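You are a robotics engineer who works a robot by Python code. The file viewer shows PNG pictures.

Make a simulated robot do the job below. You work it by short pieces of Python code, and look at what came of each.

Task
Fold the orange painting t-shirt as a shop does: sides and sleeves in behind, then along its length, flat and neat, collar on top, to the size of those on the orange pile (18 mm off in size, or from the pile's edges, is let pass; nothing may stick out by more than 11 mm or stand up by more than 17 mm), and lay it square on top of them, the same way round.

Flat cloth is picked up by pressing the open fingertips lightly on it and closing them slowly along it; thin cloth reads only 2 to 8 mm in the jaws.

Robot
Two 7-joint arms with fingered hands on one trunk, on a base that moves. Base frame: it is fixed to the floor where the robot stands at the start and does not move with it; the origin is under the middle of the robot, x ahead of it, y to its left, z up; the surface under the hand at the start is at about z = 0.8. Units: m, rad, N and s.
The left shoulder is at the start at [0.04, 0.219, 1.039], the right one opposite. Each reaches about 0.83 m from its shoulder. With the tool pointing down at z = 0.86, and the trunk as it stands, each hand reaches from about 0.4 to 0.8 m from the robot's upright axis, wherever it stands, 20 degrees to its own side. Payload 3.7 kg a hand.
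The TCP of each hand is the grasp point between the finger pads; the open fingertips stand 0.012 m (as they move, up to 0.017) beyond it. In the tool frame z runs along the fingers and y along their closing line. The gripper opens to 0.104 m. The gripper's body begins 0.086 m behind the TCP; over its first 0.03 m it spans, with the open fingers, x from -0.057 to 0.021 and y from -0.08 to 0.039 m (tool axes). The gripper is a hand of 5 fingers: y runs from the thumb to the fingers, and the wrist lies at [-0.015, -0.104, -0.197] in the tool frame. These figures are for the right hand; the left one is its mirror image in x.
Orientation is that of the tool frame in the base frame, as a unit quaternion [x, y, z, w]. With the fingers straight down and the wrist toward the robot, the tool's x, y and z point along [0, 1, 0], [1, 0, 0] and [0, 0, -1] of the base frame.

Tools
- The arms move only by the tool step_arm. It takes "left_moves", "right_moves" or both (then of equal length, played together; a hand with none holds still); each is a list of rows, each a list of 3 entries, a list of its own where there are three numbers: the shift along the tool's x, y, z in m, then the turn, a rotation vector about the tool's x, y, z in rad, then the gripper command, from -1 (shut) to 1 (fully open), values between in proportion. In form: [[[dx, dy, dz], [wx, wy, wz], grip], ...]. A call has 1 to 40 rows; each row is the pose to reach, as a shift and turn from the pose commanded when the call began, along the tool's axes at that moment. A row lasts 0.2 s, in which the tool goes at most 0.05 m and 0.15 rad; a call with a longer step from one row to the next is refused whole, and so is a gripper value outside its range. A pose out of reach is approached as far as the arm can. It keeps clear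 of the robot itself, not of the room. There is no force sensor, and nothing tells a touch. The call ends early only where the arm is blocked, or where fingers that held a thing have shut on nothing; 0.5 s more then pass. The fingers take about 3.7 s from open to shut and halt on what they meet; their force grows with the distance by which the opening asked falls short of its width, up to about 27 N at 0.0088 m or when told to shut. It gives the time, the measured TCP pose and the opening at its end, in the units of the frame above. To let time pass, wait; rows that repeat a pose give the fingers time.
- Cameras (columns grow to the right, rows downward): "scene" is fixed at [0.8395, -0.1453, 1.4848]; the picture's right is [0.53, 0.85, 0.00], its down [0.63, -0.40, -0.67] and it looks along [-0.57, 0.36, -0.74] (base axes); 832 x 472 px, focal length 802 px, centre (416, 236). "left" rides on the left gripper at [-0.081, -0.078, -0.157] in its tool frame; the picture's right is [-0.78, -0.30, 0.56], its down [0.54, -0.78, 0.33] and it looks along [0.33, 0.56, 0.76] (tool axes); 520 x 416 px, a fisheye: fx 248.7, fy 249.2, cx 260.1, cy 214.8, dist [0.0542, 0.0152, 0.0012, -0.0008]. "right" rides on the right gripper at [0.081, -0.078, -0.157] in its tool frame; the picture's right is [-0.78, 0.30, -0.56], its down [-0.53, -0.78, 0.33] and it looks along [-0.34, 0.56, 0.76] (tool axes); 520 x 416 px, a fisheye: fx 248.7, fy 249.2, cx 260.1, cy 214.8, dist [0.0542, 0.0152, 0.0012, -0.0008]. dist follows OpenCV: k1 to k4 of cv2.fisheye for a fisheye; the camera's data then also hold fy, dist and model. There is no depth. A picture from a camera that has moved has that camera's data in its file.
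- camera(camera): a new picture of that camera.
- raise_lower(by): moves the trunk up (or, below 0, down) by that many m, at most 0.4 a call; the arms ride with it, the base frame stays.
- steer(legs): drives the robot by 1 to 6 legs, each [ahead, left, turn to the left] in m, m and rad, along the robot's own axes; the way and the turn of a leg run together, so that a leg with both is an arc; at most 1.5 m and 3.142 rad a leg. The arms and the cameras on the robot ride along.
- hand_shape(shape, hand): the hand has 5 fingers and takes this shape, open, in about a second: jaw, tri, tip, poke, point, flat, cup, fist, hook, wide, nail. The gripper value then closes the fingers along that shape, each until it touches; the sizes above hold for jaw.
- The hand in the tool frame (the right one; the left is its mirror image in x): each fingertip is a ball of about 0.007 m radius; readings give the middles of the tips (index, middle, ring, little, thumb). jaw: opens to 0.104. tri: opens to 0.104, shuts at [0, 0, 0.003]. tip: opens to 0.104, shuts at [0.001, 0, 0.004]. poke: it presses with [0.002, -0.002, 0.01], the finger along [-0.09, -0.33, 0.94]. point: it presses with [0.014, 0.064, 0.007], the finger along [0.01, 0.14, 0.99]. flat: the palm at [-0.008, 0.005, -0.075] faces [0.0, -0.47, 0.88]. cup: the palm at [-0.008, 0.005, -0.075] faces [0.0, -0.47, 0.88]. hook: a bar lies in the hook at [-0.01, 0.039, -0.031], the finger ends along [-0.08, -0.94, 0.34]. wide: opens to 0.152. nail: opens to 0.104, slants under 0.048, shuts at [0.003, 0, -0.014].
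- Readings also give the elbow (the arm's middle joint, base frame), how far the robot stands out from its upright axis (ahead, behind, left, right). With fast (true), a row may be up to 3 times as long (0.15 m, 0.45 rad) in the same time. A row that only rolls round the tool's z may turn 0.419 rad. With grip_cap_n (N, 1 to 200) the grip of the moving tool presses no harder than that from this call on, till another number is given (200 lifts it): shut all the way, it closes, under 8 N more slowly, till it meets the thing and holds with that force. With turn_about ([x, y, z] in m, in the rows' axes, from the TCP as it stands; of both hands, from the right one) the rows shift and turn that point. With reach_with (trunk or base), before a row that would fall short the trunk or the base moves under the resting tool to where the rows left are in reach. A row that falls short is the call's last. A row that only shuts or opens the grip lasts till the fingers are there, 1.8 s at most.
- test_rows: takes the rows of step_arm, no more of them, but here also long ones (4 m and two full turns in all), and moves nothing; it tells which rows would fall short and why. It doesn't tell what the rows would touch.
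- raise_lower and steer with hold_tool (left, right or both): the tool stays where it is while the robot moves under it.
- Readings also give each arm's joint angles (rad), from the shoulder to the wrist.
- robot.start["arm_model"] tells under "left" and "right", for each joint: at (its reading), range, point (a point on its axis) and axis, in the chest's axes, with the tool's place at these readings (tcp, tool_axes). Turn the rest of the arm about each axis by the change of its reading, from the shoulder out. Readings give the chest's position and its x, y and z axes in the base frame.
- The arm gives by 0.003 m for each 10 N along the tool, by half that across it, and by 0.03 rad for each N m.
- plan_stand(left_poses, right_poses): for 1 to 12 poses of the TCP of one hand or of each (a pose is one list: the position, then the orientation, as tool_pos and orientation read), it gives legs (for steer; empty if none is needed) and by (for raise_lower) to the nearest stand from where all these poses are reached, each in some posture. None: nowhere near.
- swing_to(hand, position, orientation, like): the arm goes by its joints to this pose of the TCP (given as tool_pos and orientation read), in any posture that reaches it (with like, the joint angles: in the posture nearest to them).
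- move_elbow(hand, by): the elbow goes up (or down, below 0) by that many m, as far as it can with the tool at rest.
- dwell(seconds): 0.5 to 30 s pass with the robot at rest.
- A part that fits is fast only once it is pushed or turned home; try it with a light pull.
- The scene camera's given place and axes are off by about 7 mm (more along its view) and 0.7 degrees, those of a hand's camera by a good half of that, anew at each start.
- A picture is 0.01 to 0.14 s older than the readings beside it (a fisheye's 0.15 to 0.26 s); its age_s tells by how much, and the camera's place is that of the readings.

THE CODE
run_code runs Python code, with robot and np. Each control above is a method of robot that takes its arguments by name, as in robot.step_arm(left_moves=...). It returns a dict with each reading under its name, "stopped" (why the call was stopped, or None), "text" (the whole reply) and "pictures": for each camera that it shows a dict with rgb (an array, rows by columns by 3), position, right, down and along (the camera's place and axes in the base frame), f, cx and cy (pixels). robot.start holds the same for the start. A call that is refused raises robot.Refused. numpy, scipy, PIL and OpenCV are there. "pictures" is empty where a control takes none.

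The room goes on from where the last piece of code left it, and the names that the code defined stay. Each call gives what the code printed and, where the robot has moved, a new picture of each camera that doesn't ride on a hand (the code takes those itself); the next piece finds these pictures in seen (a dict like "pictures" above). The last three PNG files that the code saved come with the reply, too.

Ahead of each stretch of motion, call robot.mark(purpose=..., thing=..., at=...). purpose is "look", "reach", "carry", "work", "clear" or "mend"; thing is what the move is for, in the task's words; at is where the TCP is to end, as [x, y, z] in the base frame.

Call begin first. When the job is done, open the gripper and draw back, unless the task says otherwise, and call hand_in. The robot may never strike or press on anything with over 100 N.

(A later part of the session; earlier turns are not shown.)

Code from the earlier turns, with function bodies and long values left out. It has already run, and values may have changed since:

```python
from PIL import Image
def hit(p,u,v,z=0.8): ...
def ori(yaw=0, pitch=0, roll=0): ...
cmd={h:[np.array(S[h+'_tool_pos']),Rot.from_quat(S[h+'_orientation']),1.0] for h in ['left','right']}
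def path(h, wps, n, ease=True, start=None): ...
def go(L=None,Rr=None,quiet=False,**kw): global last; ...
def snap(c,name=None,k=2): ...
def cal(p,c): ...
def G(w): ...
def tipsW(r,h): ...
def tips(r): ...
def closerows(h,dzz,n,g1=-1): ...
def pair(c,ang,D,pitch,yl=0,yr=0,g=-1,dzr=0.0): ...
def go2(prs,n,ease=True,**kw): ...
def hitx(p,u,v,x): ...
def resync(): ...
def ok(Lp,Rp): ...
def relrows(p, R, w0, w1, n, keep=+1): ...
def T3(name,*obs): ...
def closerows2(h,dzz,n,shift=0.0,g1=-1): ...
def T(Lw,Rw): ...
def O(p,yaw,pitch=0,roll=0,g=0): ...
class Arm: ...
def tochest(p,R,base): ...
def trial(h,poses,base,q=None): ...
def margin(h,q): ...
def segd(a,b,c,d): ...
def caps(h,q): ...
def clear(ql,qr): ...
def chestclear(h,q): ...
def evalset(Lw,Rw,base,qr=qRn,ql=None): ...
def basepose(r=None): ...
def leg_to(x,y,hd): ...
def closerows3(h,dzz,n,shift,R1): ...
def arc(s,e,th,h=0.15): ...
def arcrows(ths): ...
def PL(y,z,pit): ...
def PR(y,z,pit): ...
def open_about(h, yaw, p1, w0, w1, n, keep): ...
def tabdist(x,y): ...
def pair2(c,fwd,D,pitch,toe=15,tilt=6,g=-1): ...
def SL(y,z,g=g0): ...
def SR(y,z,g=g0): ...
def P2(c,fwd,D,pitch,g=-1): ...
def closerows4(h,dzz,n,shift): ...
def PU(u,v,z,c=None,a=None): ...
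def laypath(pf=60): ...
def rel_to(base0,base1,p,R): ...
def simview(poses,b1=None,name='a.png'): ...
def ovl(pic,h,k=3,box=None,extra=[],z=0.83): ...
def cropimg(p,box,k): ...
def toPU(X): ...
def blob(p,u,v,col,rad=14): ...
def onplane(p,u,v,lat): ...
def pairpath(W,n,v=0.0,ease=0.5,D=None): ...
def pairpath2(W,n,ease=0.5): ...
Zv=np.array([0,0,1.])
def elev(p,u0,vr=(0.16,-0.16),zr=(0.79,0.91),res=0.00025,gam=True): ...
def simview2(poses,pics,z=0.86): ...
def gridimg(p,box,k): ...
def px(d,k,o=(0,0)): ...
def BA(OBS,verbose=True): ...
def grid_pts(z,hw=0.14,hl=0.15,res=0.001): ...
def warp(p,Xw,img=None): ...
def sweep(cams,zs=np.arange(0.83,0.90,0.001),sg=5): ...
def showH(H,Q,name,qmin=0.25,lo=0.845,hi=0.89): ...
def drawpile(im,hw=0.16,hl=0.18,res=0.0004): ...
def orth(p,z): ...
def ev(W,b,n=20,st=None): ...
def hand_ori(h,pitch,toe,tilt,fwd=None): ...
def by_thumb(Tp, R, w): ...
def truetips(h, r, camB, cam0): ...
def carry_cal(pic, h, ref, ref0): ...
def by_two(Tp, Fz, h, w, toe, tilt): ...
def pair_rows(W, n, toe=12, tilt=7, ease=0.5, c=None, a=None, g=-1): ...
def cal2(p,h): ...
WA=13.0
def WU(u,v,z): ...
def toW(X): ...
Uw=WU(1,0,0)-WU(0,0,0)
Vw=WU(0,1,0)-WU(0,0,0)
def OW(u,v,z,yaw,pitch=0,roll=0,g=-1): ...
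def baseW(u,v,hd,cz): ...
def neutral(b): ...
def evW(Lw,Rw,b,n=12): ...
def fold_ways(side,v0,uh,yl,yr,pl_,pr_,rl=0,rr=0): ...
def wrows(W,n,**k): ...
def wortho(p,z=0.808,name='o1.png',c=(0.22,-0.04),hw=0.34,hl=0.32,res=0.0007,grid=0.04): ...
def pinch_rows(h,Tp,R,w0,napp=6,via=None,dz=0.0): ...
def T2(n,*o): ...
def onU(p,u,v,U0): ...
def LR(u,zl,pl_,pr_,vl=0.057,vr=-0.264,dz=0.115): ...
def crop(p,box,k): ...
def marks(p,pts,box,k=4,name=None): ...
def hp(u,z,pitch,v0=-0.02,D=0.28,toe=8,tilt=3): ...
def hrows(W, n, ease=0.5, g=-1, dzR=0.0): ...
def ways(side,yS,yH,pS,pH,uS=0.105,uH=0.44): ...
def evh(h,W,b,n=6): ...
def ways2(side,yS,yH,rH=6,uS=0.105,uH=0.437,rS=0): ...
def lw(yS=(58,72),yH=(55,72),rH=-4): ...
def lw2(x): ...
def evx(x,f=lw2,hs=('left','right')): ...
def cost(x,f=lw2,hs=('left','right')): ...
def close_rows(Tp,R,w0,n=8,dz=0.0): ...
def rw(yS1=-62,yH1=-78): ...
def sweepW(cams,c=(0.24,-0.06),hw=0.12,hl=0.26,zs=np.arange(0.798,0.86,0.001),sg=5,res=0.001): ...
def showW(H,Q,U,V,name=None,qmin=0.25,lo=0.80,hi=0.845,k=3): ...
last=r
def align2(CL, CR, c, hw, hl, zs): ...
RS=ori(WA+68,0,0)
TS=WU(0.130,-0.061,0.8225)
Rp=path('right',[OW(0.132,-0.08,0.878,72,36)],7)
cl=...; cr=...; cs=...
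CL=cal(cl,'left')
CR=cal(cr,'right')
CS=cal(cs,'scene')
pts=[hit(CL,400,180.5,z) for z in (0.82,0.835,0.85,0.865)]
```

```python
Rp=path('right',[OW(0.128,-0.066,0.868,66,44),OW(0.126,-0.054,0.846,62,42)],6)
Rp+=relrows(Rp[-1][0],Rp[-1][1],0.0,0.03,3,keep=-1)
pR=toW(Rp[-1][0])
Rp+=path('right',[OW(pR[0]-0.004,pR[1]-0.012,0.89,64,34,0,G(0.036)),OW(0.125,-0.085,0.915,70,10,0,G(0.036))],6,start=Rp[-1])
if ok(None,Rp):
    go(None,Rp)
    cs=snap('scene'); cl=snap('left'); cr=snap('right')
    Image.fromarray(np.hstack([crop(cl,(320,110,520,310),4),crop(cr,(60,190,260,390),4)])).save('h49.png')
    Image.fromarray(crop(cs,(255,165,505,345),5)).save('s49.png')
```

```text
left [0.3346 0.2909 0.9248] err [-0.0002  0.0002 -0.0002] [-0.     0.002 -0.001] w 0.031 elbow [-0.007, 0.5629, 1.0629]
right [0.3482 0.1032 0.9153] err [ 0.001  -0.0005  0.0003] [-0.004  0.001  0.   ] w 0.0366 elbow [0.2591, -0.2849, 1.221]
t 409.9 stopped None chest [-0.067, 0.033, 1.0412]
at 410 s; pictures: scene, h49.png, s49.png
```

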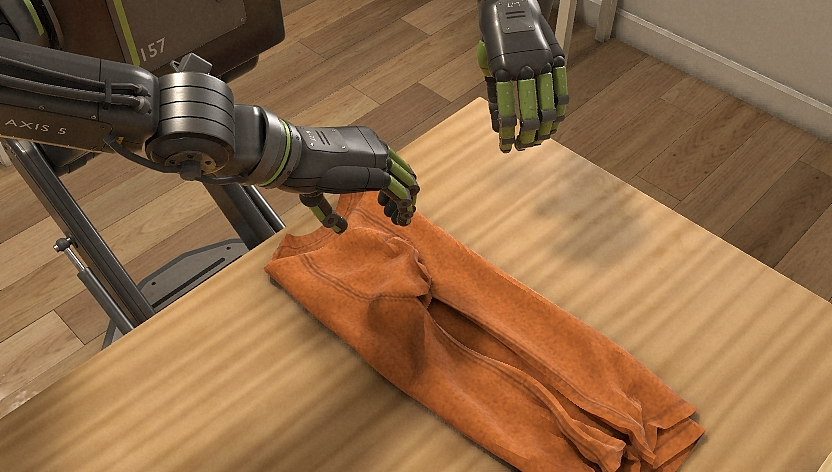

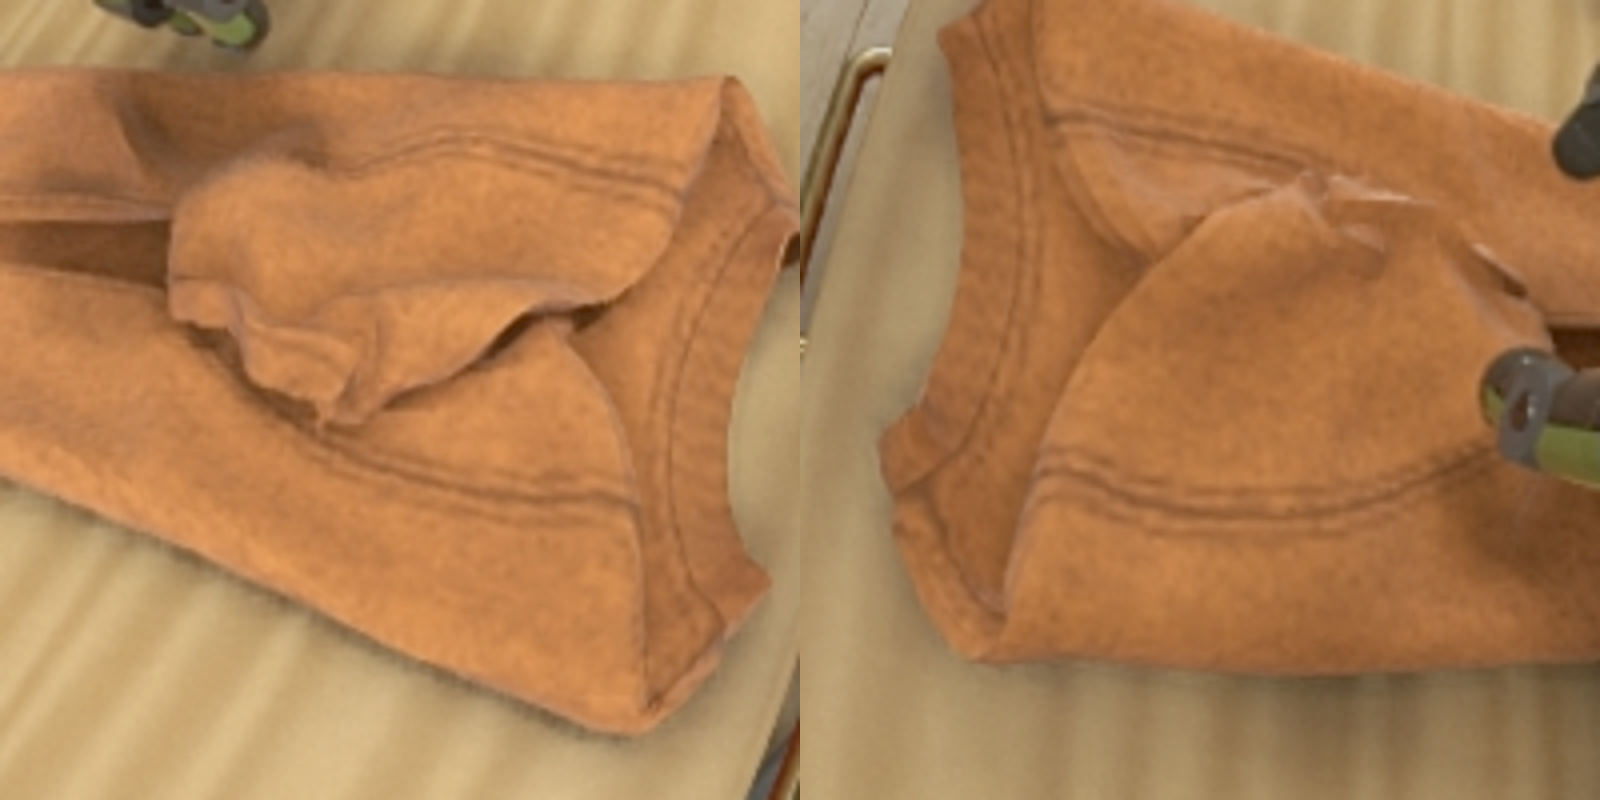

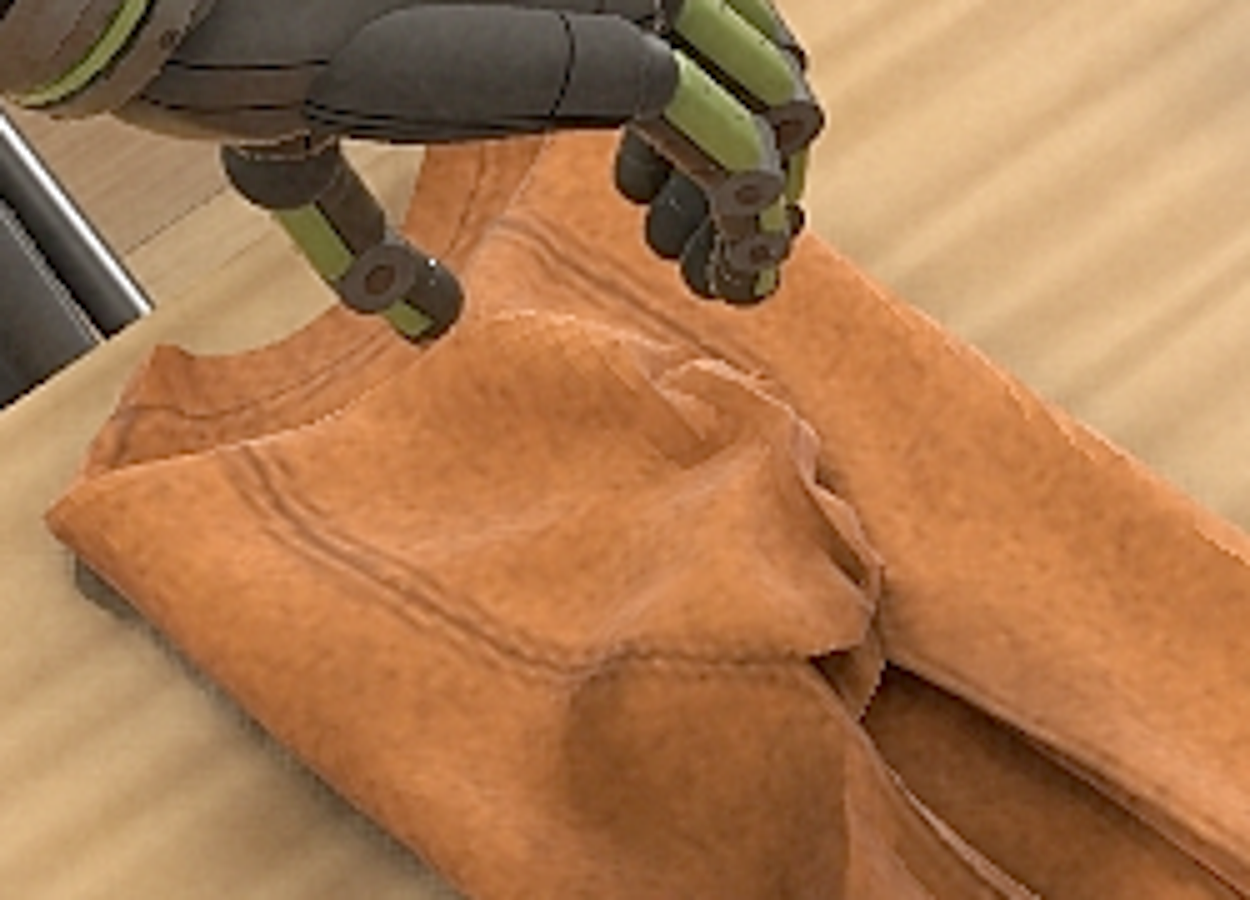

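```python
CL=cal(cl,'left'); CR=cal(cr,'right'); CS=cal(cs,'scene')
CRa=align2(CL,CR,(0.11,-0.06),0.08,0.07,np.arange(0.795,0.85,0.002))
H,Q,U,V=sweepW([CL,CRa],c=(0.14,-0.06),hw=0.11,hl=0.13,zs=np.arange(0.79,0.86,0.001),sg=4); h_=showW(H,Q,U,V,None,qmin=0.2)
a=wortho(CL,0.818,None,c=(0.14,-0.06),hw=0.11,hl=0.13,res=0.001/3,grid=0.02); b_=wortho(CS,0.818,None,c=(0.14,-0.06),hw=0.11,hl=0.13,res=0.001/3,grid=0.02)
n=min(a.shape[0],h_.shape[0]); Image.fromarray(np.hstack([h_[:n],a[:n],b_[:n]])).save('H50.png')
T2('tip',(CL,401,217),(CR,187,233.5))
```

```text
(np.float32(-0.39856228), np.float64(4.0)) [-0.60490755 -0.48933437 -3.34053761] -0.42022034525871277
tip [ 0.12  -0.019  0.808] [0.007 0.007]
at 410 s; pictures: H50.png
```

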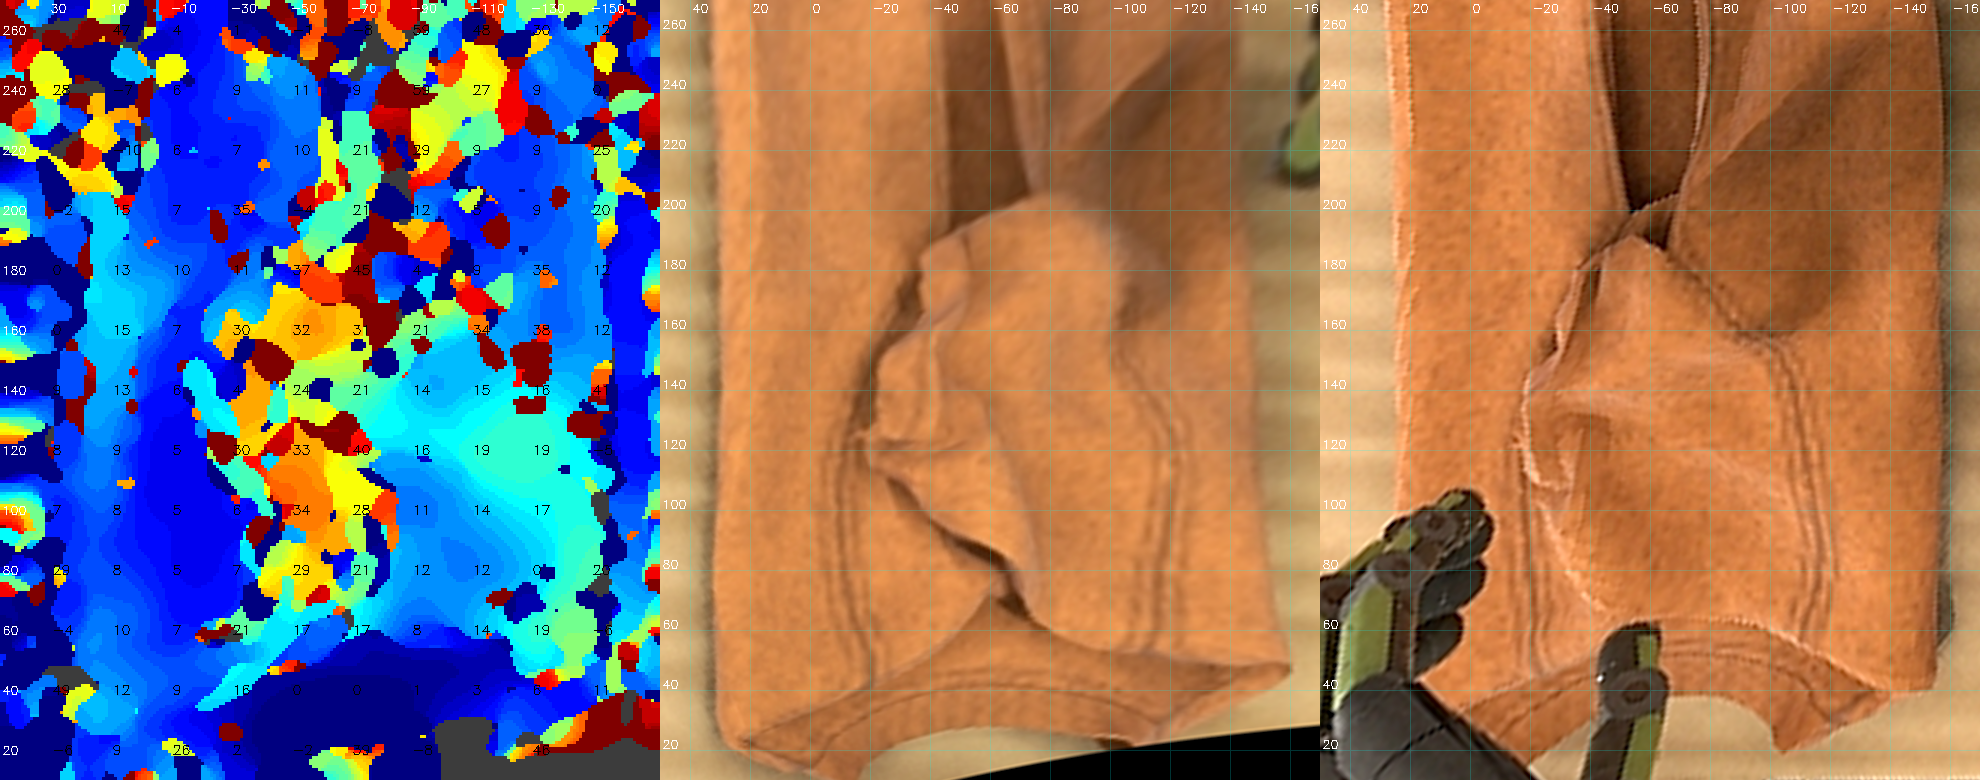

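```python
RS=ori(WA+76,3,0); TS=WU(0.107,-0.102,0.8105)
Rp=path('right',[by_thumb(TS+Zv*0.04,RS,0.054),by_thumb(TS,RS,0.054)],7)
Rp+=[by_thumb(TS,RS,w) for w in (0.059,0.065,0.071,0.077,0.082,0.082)]
Rq=[by_thumb(TS+Zv*0.04,RS,0.082)]
if ok(None,Rp):
    robot.mark(purpose='mend',thing='right sleeve of the orange t-shirt',at=[float(x) for x in Rp[-1][0]])
    go(None,Rp); print([toW(x).round(3) for x in tipsW(last,'right')])
    cs=snap('scene'); cl=snap('left'); cr=snap('right')
    Image.fromarray(np.hstack([crop(cl,(320,110,520,310),4),crop(cr,(100,180,300,380),4)])).save('h51.png')
    Image.fromarray(crop(cs,(255,165,505,345),5)).save('s51.png')
```

```text
left [0.3342 0.2907 0.9251] err [-0.0006 -0.      0.0001] [-0.002  0.001 -0.002] w 0.031 elbow [-0.007, 0.5629, 1.0629]
right [0.3352 0.1308 0.817 ] err [ 0.0009 -0.0006  0.0015] [ 0.002 -0.002  0.001] w 0.0828 elbow [0.3031, -0.217, 1.1829]
t 412.9 stopped None chest [-0.0672, 0.033, 1.0412]
[array([ 0.124, -0.015,  0.814]), array([ 0.141, -0.016,  0.815]), array([ 0.157, -0.021,  0.82 ]), array([ 0.172, -0.025,  0.831]), array([ 0.109, -0.101,  0.811])]
at 413 s; pictures: scene, h51.png, s51.png
```

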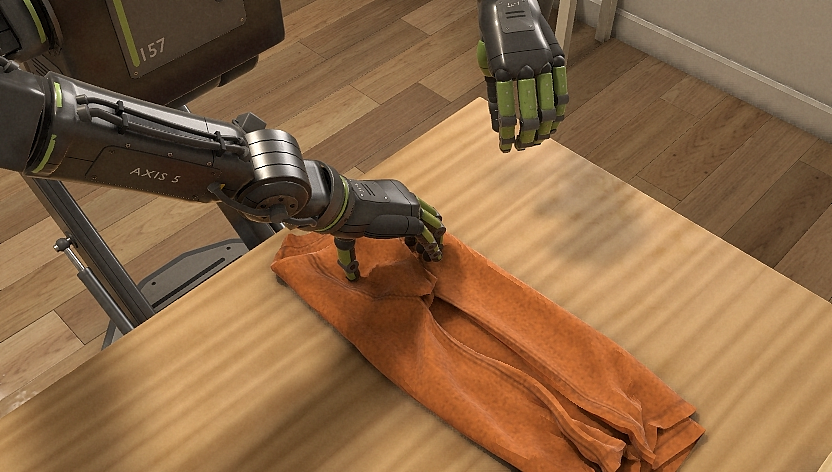

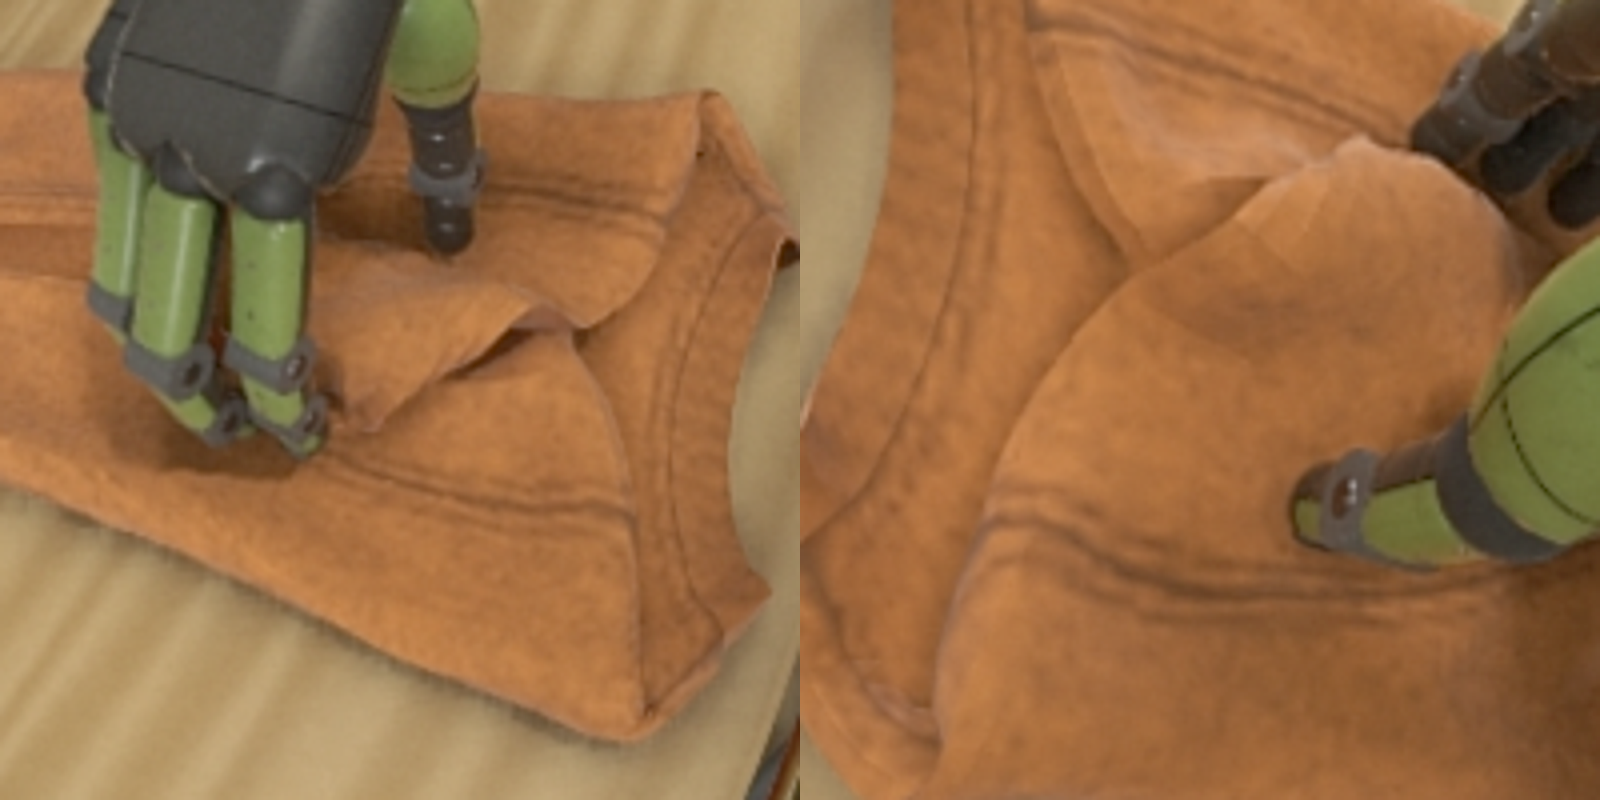

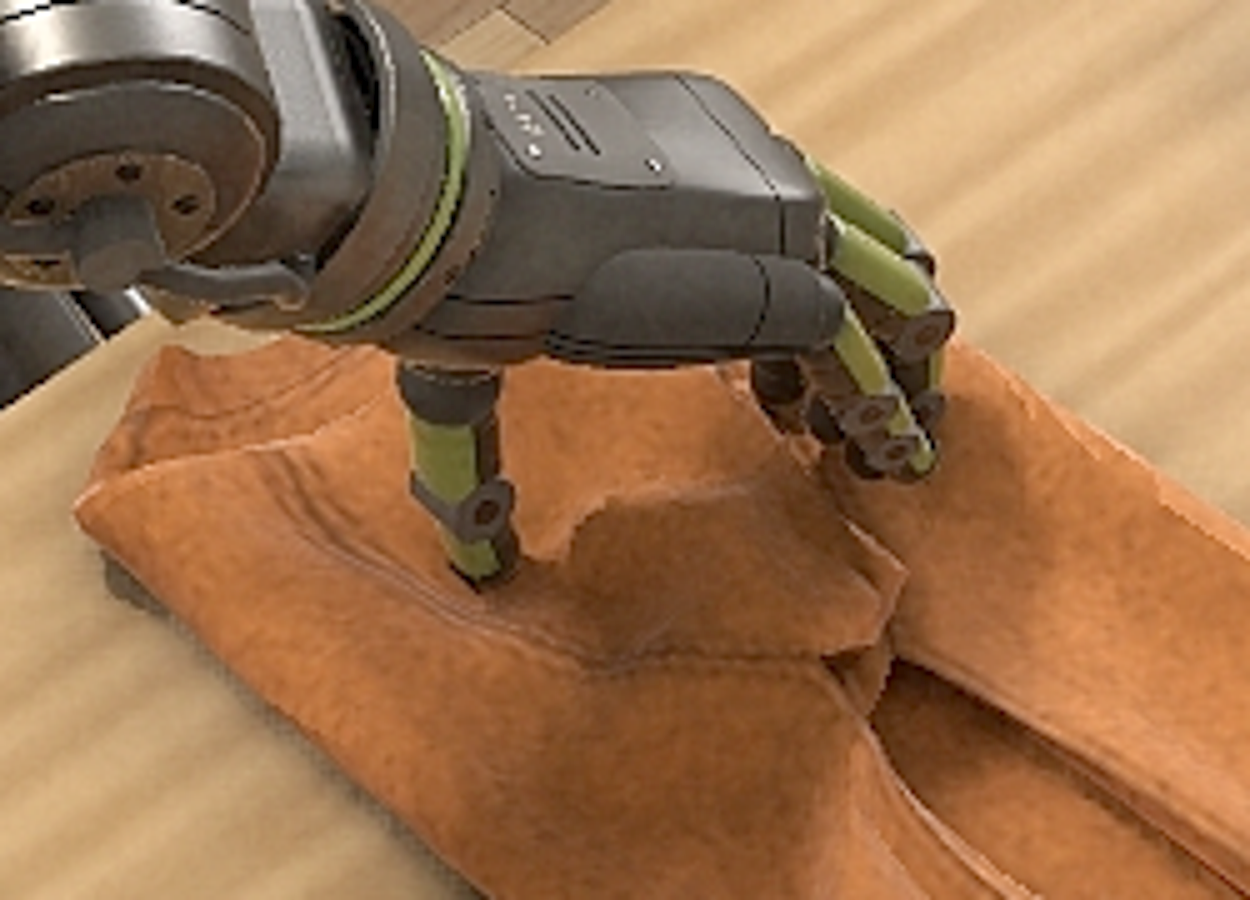

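```python
RS2=ori(WA+76,0.5,0)
st=by_thumb(TS,RS2,0.082)
Rp=[st]+path('right',[by_thumb(TS-Uw*0.072,RS2,0.082)],8,start=st)
Lp=path('left',[OW(0.13,0.09,0.935,-30,14,0,G(0.04))],9)
if ok(Lp,Rp):
    robot.mark(purpose='work',thing='orange t-shirt',at=[float(x) for x in Rp[-1][0]])
    go(Lp,Rp); print([toW(x).round(3) for x in tipsW(last,'right')])
    cs=snap('scene'); cl=snap('left'); cr=snap('right'); CS=cal(cs,'scene'); CL=cal(cl,'left')
    kw=dict(c=(0.17,-0.06),hw=0.14,hl=0.28,res=0.0005,grid=0.02)
    Image.fromarray(np.hstack([wortho(p,0.81,None,**kw) for p in (CL,CS)])).save('o52.png')
```

```text
left [0.3117 0.2761 0.9351] err [-0.001   0.0008  0.0001] [-0.004 -0.002  0.005] w 0.0399 elbow [-0.0071, 0.5631, 1.068]
right [0.2656 0.1157 0.815 ] err [0.0015 0.0003 0.0016] [0.003 0.002 0.001] w 0.0683 elbow [0.2629, -0.164, 1.249]
t 415.6 stopped None chest [-0.0673, 0.0335, 1.0412]
[array([ 0.051, -0.015,  0.811]), array([ 0.068, -0.02 ,  0.811]), array([ 0.084, -0.029,  0.815]), array([ 0.097, -0.031,  0.827]), array([ 0.04 , -0.097,  0.811])]
at 416 s; pictures: scene, o52.png
```

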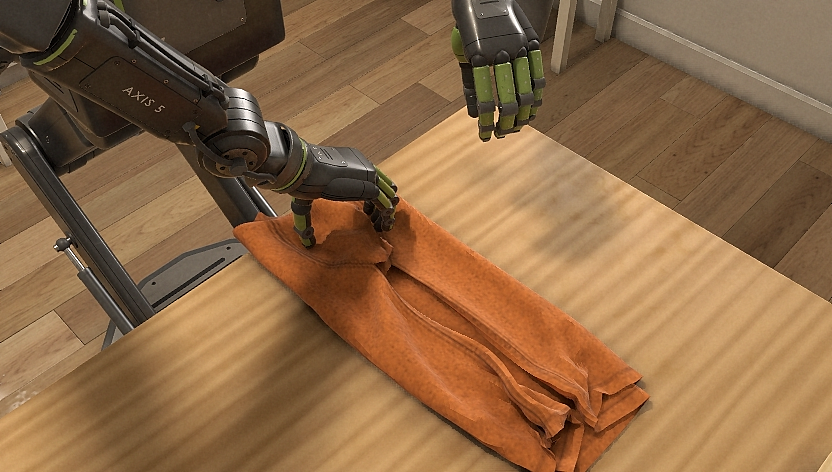

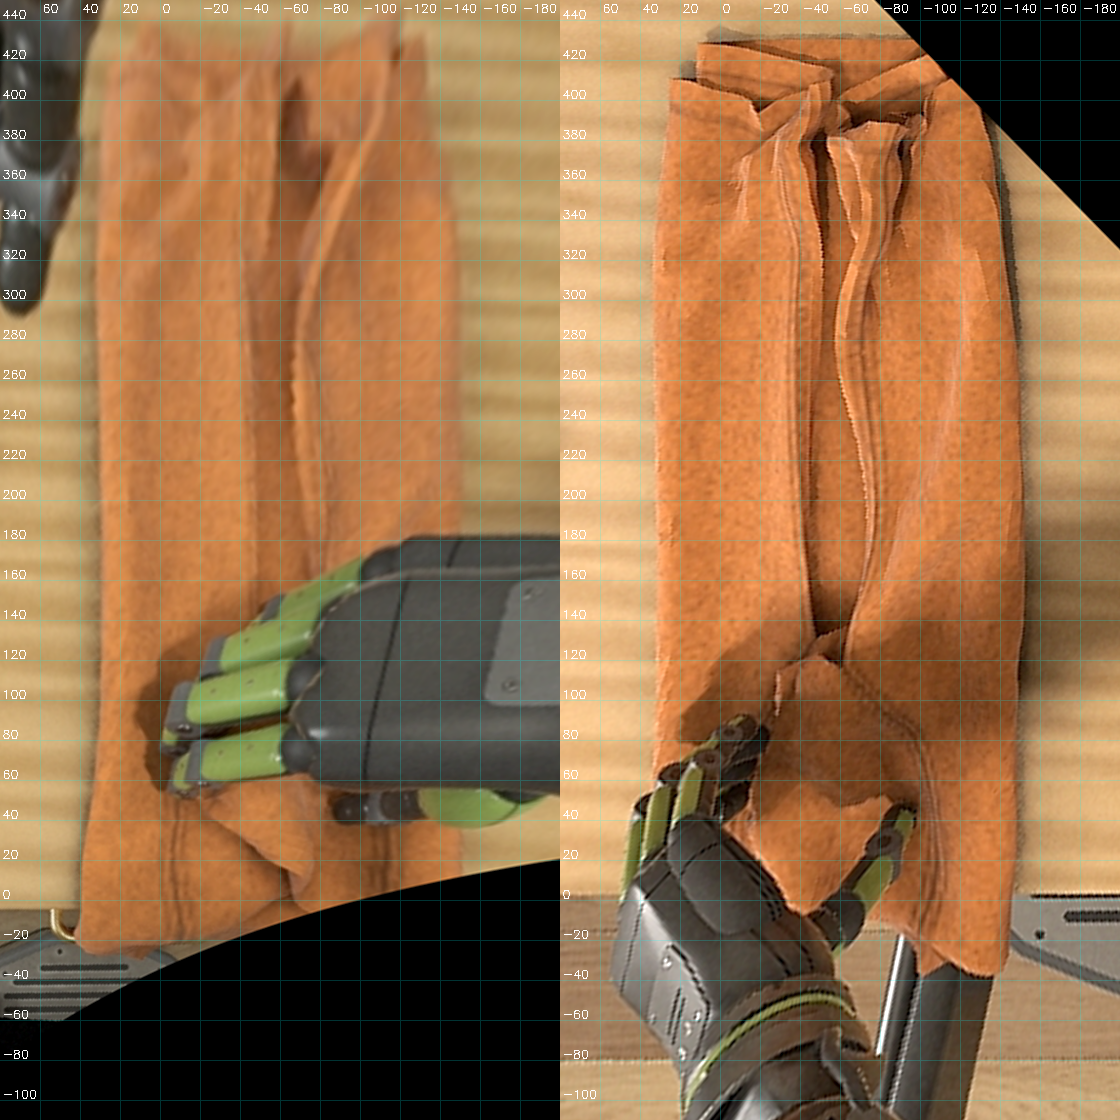

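```python
A=pair2(WU(0.16,-0.058,0.945),WA,0.20,10,24,2,G(0.05))
p=toW(cmd['right'][0])
Rp=path('right',[OW(p[0]+0.003,p[1],0.865,72,2,0,G(0.075)),A[1]],10); Lp=path('left',[A[0]],10)
if ok(Lp,Rp):
    robot.mark(purpose='reach',thing='hem of the orange t-shirt',at=[float(x) for x in WU(0.40,0.0,0.812)])
    go(Lp,Rp)
    cl=snap('left'); cr=snap('right'); cs=snap('scene'); CS=cal(cs,'scene'); CL=cal(cl,'left'); CR=cal(cr,'right')
    Image.fromarray(np.hstack([crop(cl,(0,0,520,416),2),crop(cr,(0,0,520,416),2)])).resize((1872,749)).save('h53.png')
    CRa=align2(CL,CR,(0.17,-0.06),0.08,0.11,np.arange(0.795,0.85,0.002))
    H,Q,U,V=sweepW([CL,CRa],c=(0.19,-0.06),hw=0.12,hl=0.22,zs=np.arange(0.79,0.86,0.001)); showW(H,Q,U,V,'H53.png',qmin=0.2)
```

```text
left [0.3523 0.2345 0.9453] err [-0.0004 -0.0008  0.0003] [-0.002  0.003  0.006] w 0.0488 elbow [0.0791, 0.5251, 1.0911]
right [0.3986 0.0398 0.9454] err [ 0.0009 -0.0006  0.0004] [ 0.005  0.003 -0.003] w 0.0495 elbow [0.2601, -0.337, 1.173]
t 420.5 stopped None chest [-0.0667, 0.0324, 1.0407]
(np.float32(-0.5526628), np.float64(3.0)) [-0.72073342  0.51711076 -2.52970119] -0.6605309247970581
at 421 s; pictures: scene, h53.png, H53.png
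```

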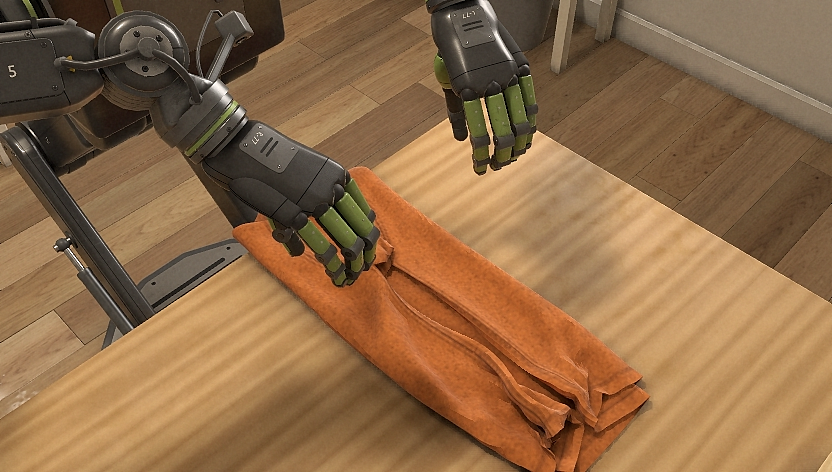

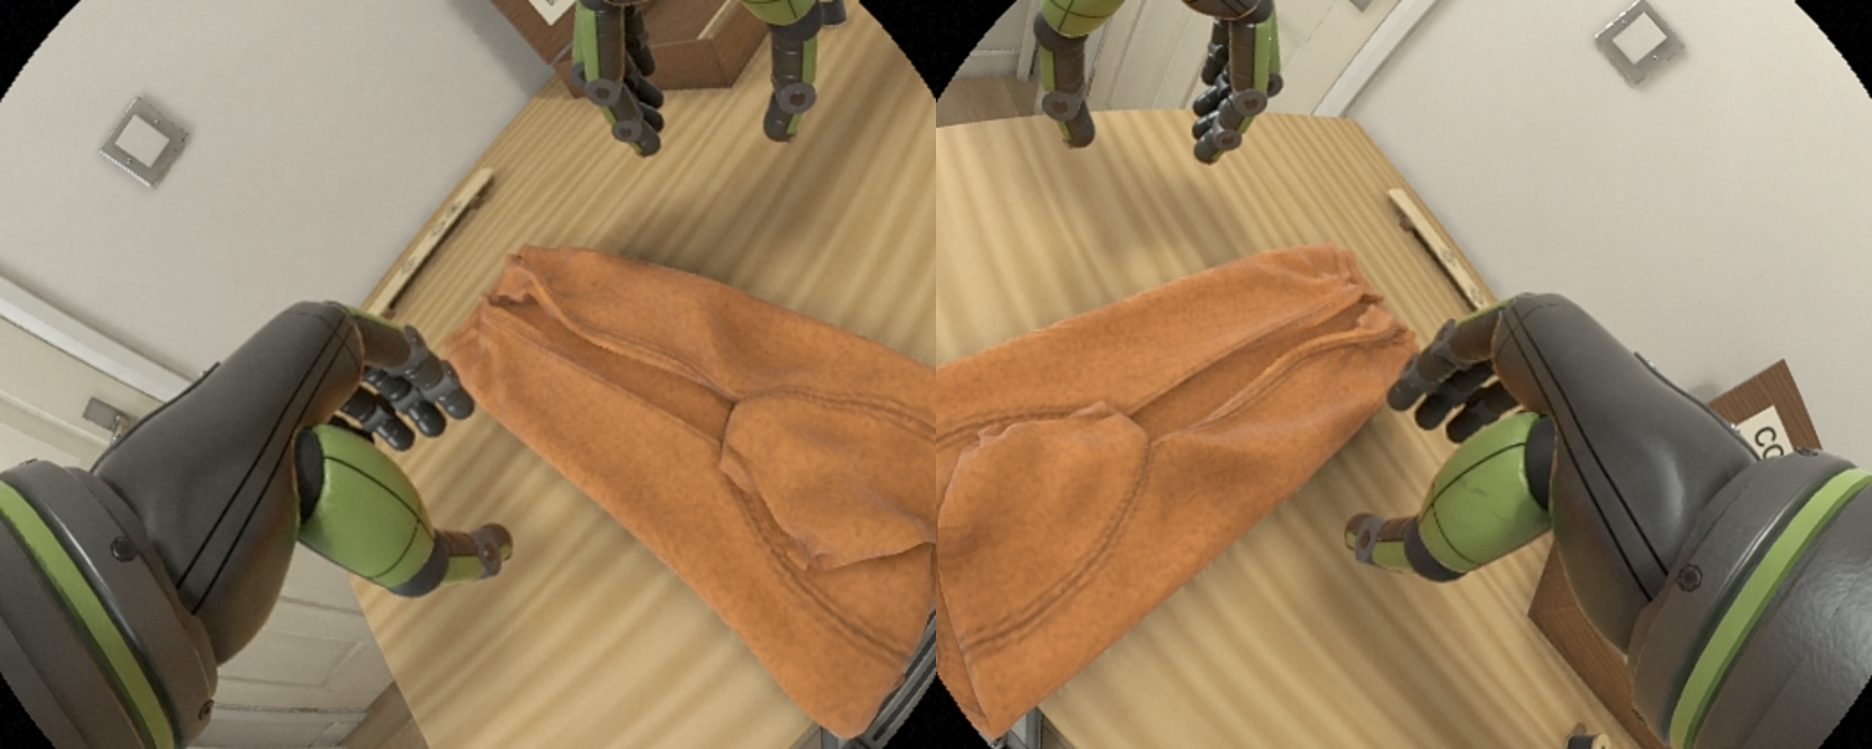

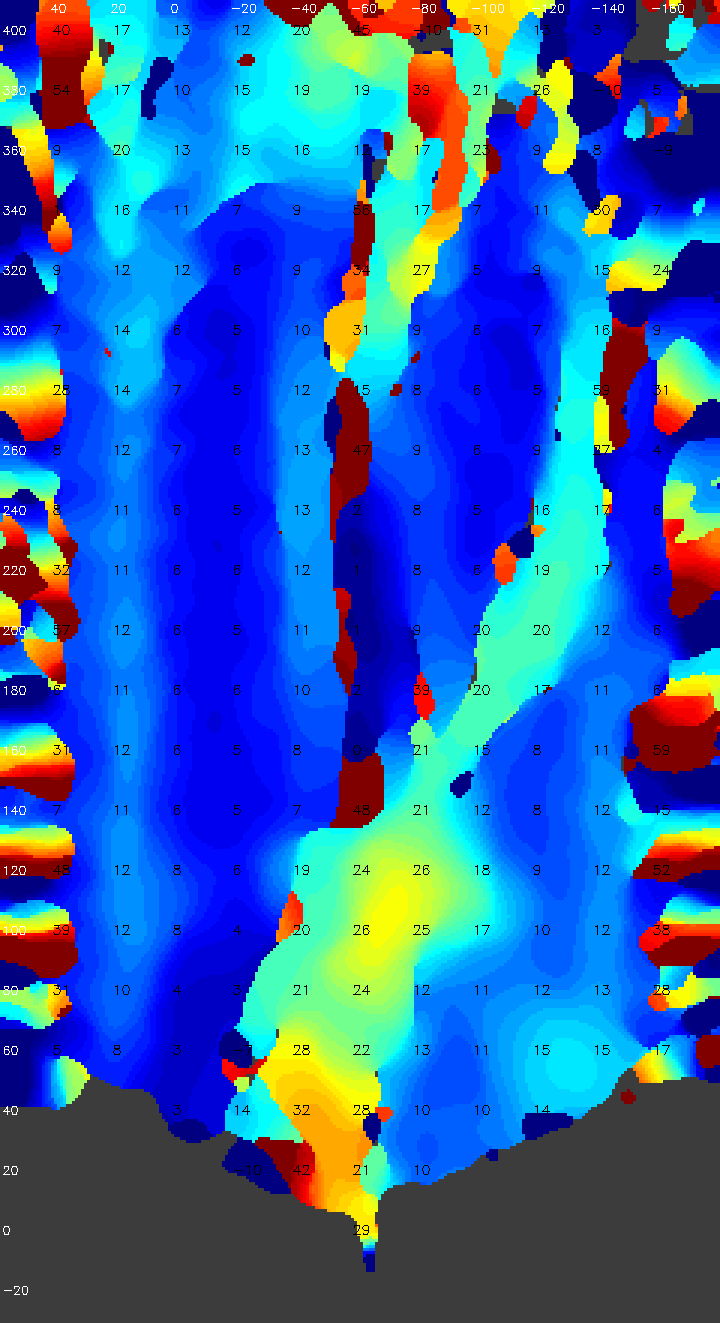

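```python
def hemposes(toe,tilt,pitch=1):
    RL_,RR_=[p[1] for p in pair2([0,0,0],WA,0.1,pitch,toe,tilt)]; return RL_,RR_
for toe,tilt in ((15,10),(18,10),(20,8),(14,12)):
    RL,RR=hemposes(toe,tilt); TL=WU(0.384,0.004,0.8114); TR=WU(0.384,-0.114,0.808)
    Lw=[by_thumb(TL,RL,0.052),by_thumb(TL,RL,0.0)]; Rw=[by_thumb(TR,RR,0.052),by_thumb(TR,RR,0.0)]
    Lp=path('left',[by_thumb(TL+Zv*0.03,RL,0.052)]+Lw,14); Rp=path('right',[by_thumb(TR+Zv*0.03,RR,0.052)]+Rw,14)
    print(toe,tilt,np.round(evW(Lw,Rw,basepose(),4),3),ok(Lp,Rp))
for td in (0.46,0.49,0.52):
    P=[pair2(WU(u,-0.055,z),WA,D,p,toe,10) for u,z,p,D,toe in ((0.09,0.99,35,0.114,16),(-0.005,0.835,55,0.114,16),(-0.085,0.83,60,0.125,14),(-0.01,0.805,60,0.125,14),(0.0,1.15,35,0.125,14))]
    print(td,np.round(evW([p[0] for p in P],[p[1] for p in P],baseW(-td,-0.058,0,1.04),24),3))
```

```text
15 10 [ 0.     0.566 -0.008  0.223] True
18 10 [ 0.     0.565 -0.001  0.223] True
20 8 [ 0.     0.549 -0.008  0.222] True
14 12 [0.    0.58  0.002 0.224] True
0.46 [0.008 0.036 0.006 0.012]
0.49 [0.    0.117 0.006 0.042]
0.52 [0.    0.221 0.006 0.071]
at 421 s; pictures: scene
```

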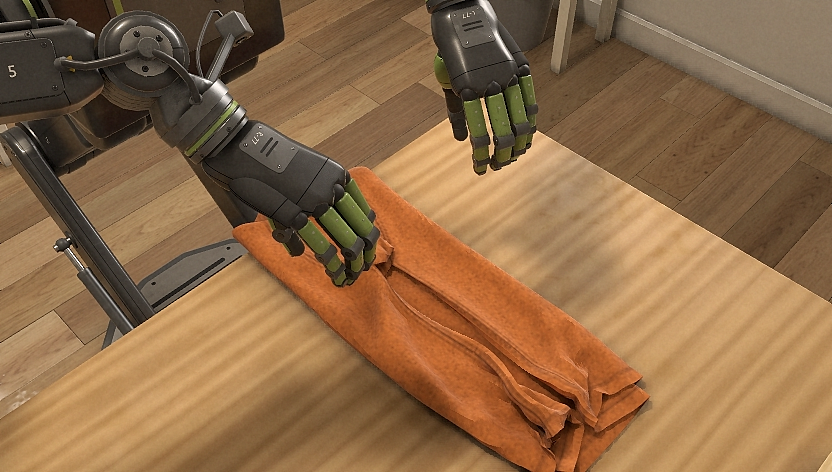

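```python
RL,RR=hemposes(20,12); TL=WU(0.384,0.005,0.8118); TR=WU(0.384,-0.114,0.8083)
aL=by_thumb(TL+Zv*0.04,RL,0.05); aR=by_thumb(TR+Zv*0.04,RR,0.05)
print(np.round(evW([aL,by_thumb(TL,RL,0.05)],[aR,by_thumb(TR,RR,0.05)],basepose(),4),3))
Lp=path('left',[aL],9); Rp=path('right',[aR],9)
if ok(Lp,Rp):
    go(Lp,Rp)
    cs=snap('scene'); cl=snap('left'); cr=snap('right'); CL=cal(cl,'left'); CR=cal(cr,'right'); CS=cal(cs,'scene')
    tl=tipsW(last,'left').copy(); tl[:,2]=0.811; tr=tipsW(last,'right').copy(); tr[:,2]=0.808
    Image.fromarray(np.hstack([marks(CL,list(tl)+list(tr),(190,90,520,400),3),marks(CR,list(tl)+list(tr),(0,90,330,400),3)])).save('h54.png')
```

```text
[0.    0.582 0.017 0.224]
left [0.6114 0.247  0.8573] err [0.0001 0.0006 0.0002] [-0.001 -0.003 -0.   ] w 0.0492 elbow [0.2099, 0.384, 1.0281]
right [0.6343 0.1509 0.8541] err [0.0009 0.0003 0.0005] [ 0.001  0.001 -0.004] w 0.0495 elbow [0.339, -0.1542, 1.06]
t 423.7 stopped None chest [-0.0646, 0.0331, 1.0407]
at 424 s; pictures: scene, h54.png
```

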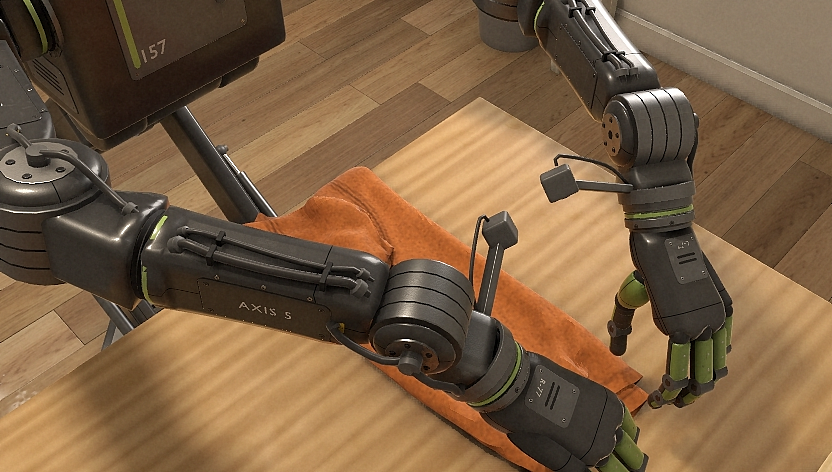

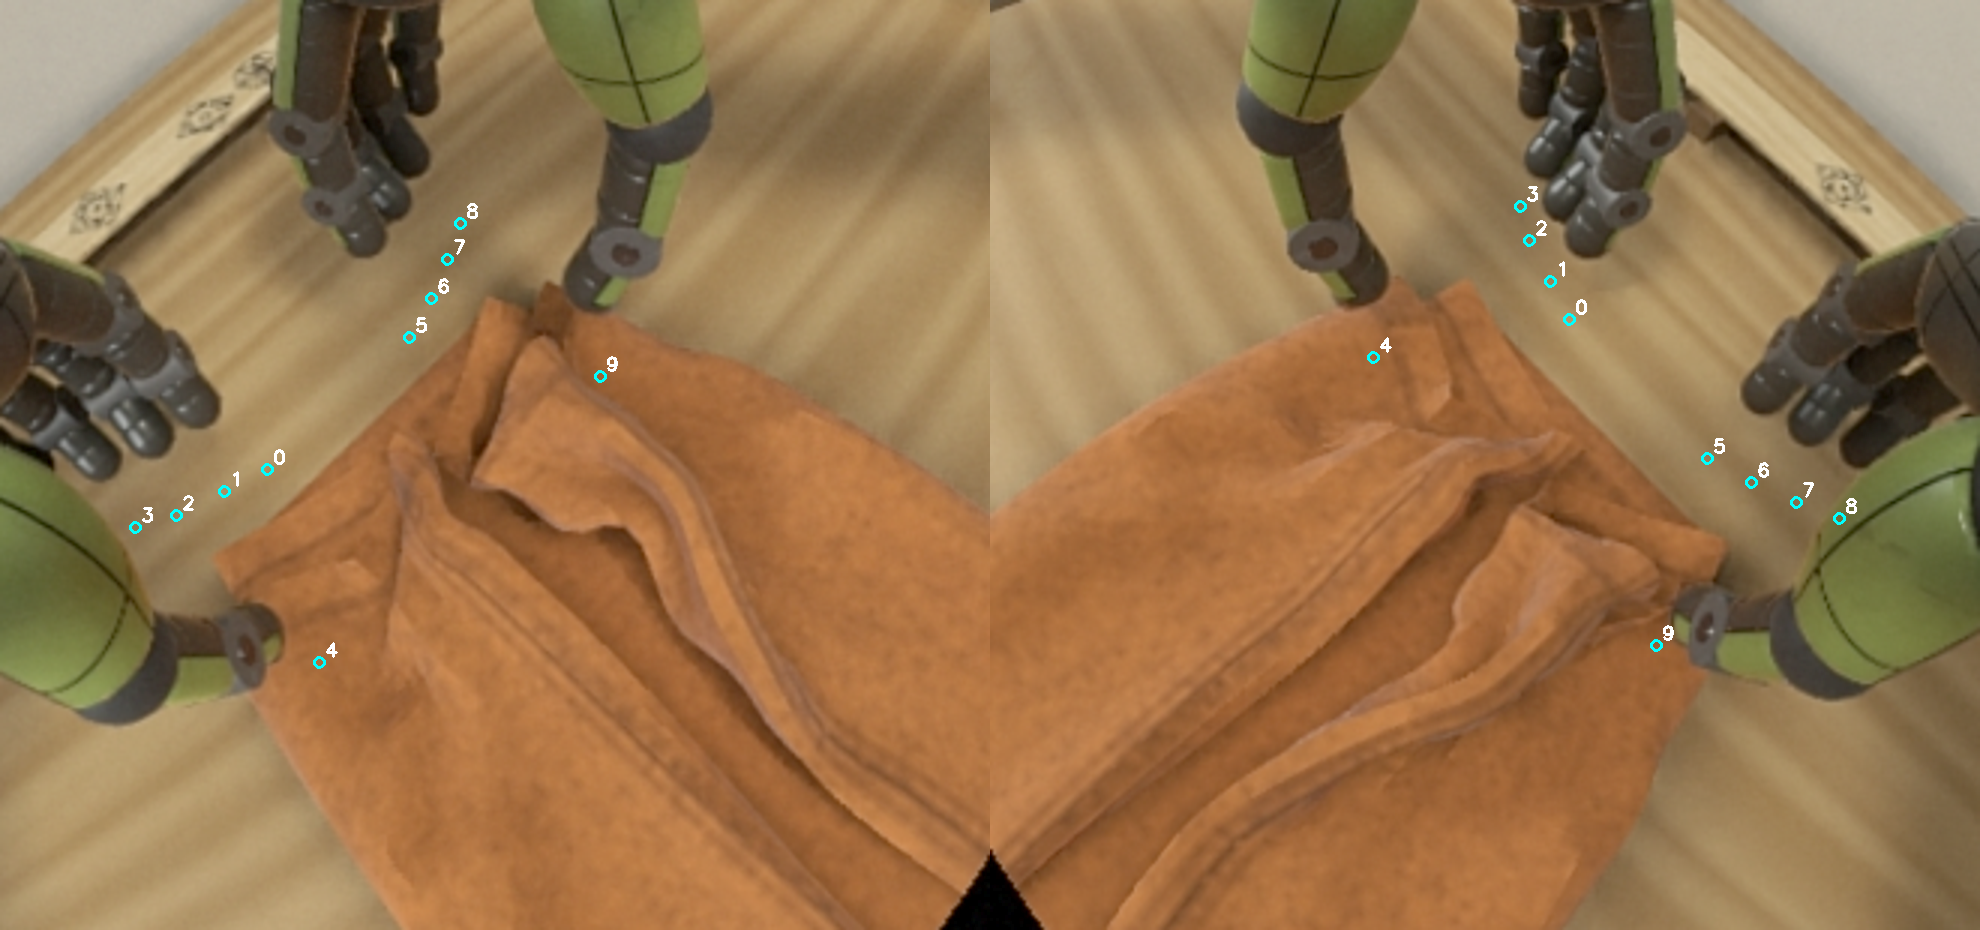

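```python
Rp=path('right',[by_thumb(WU(0.381,-0.120,0.826),RR,0.05),by_thumb(WU(0.382,-0.10,0.819),RR,0.05),by_thumb(WU(0.386,-0.075,0.8155),RR,0.05)],8)
Rp+=path('right',[by_thumb(WU(0.386,-0.078,0.838),RR,0.05),by_thumb(TR+Zv*0.03,RR,0.05)],5,start=Rp[-1])
Lp=path('left',[by_thumb(TL+Zv*0.04+Vw*0.04,RL,0.05)],8); Lp+=path('left',[by_thumb(TL+Zv*0.03,RL,0.05)],5,start=Lp[-1])
if ok(Lp,Rp):
    robot.mark(purpose='work',thing='hem corner of the orange t-shirt',at=[float(x) for x in Rp[7][0]])
    go(Lp,Rp)
    cs=snap('scene'); cl=snap('left'); cr=snap('right'); CL=cal(cl,'left'); CR=cal(cr,'right'); CS=cal(cs,'scene')
    tl=tipsW(last,'left').copy(); tl[:,2]=0.811; tr=tipsW(last,'right').copy(); tr[:,2]=0.808
    Image.fromarray(np.hstack([marks(CL,list(tl)+list(tr),(190,90,520,400),3),marks(CR,list(tl)+list(tr),(0,90,330,400),3)])).save('h55.png')
```

```text
left [0.6109 0.2465 0.8479] err [-0.0004  0.0001  0.0008] [-0.001 -0.002 -0.002] w 0.0492 elbow [0.209, 0.384, 1.0242]
right [0.6335 0.1513 0.8441] err [0.0001 0.0007 0.0005] [-0.001  0.002 -0.004] w 0.0495 elbow [0.3391, -0.1541, 1.056]
t 427.0 stopped None chest [-0.0647, 0.0331, 1.0449]
at 427 s; pictures: scene, h55.png
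```

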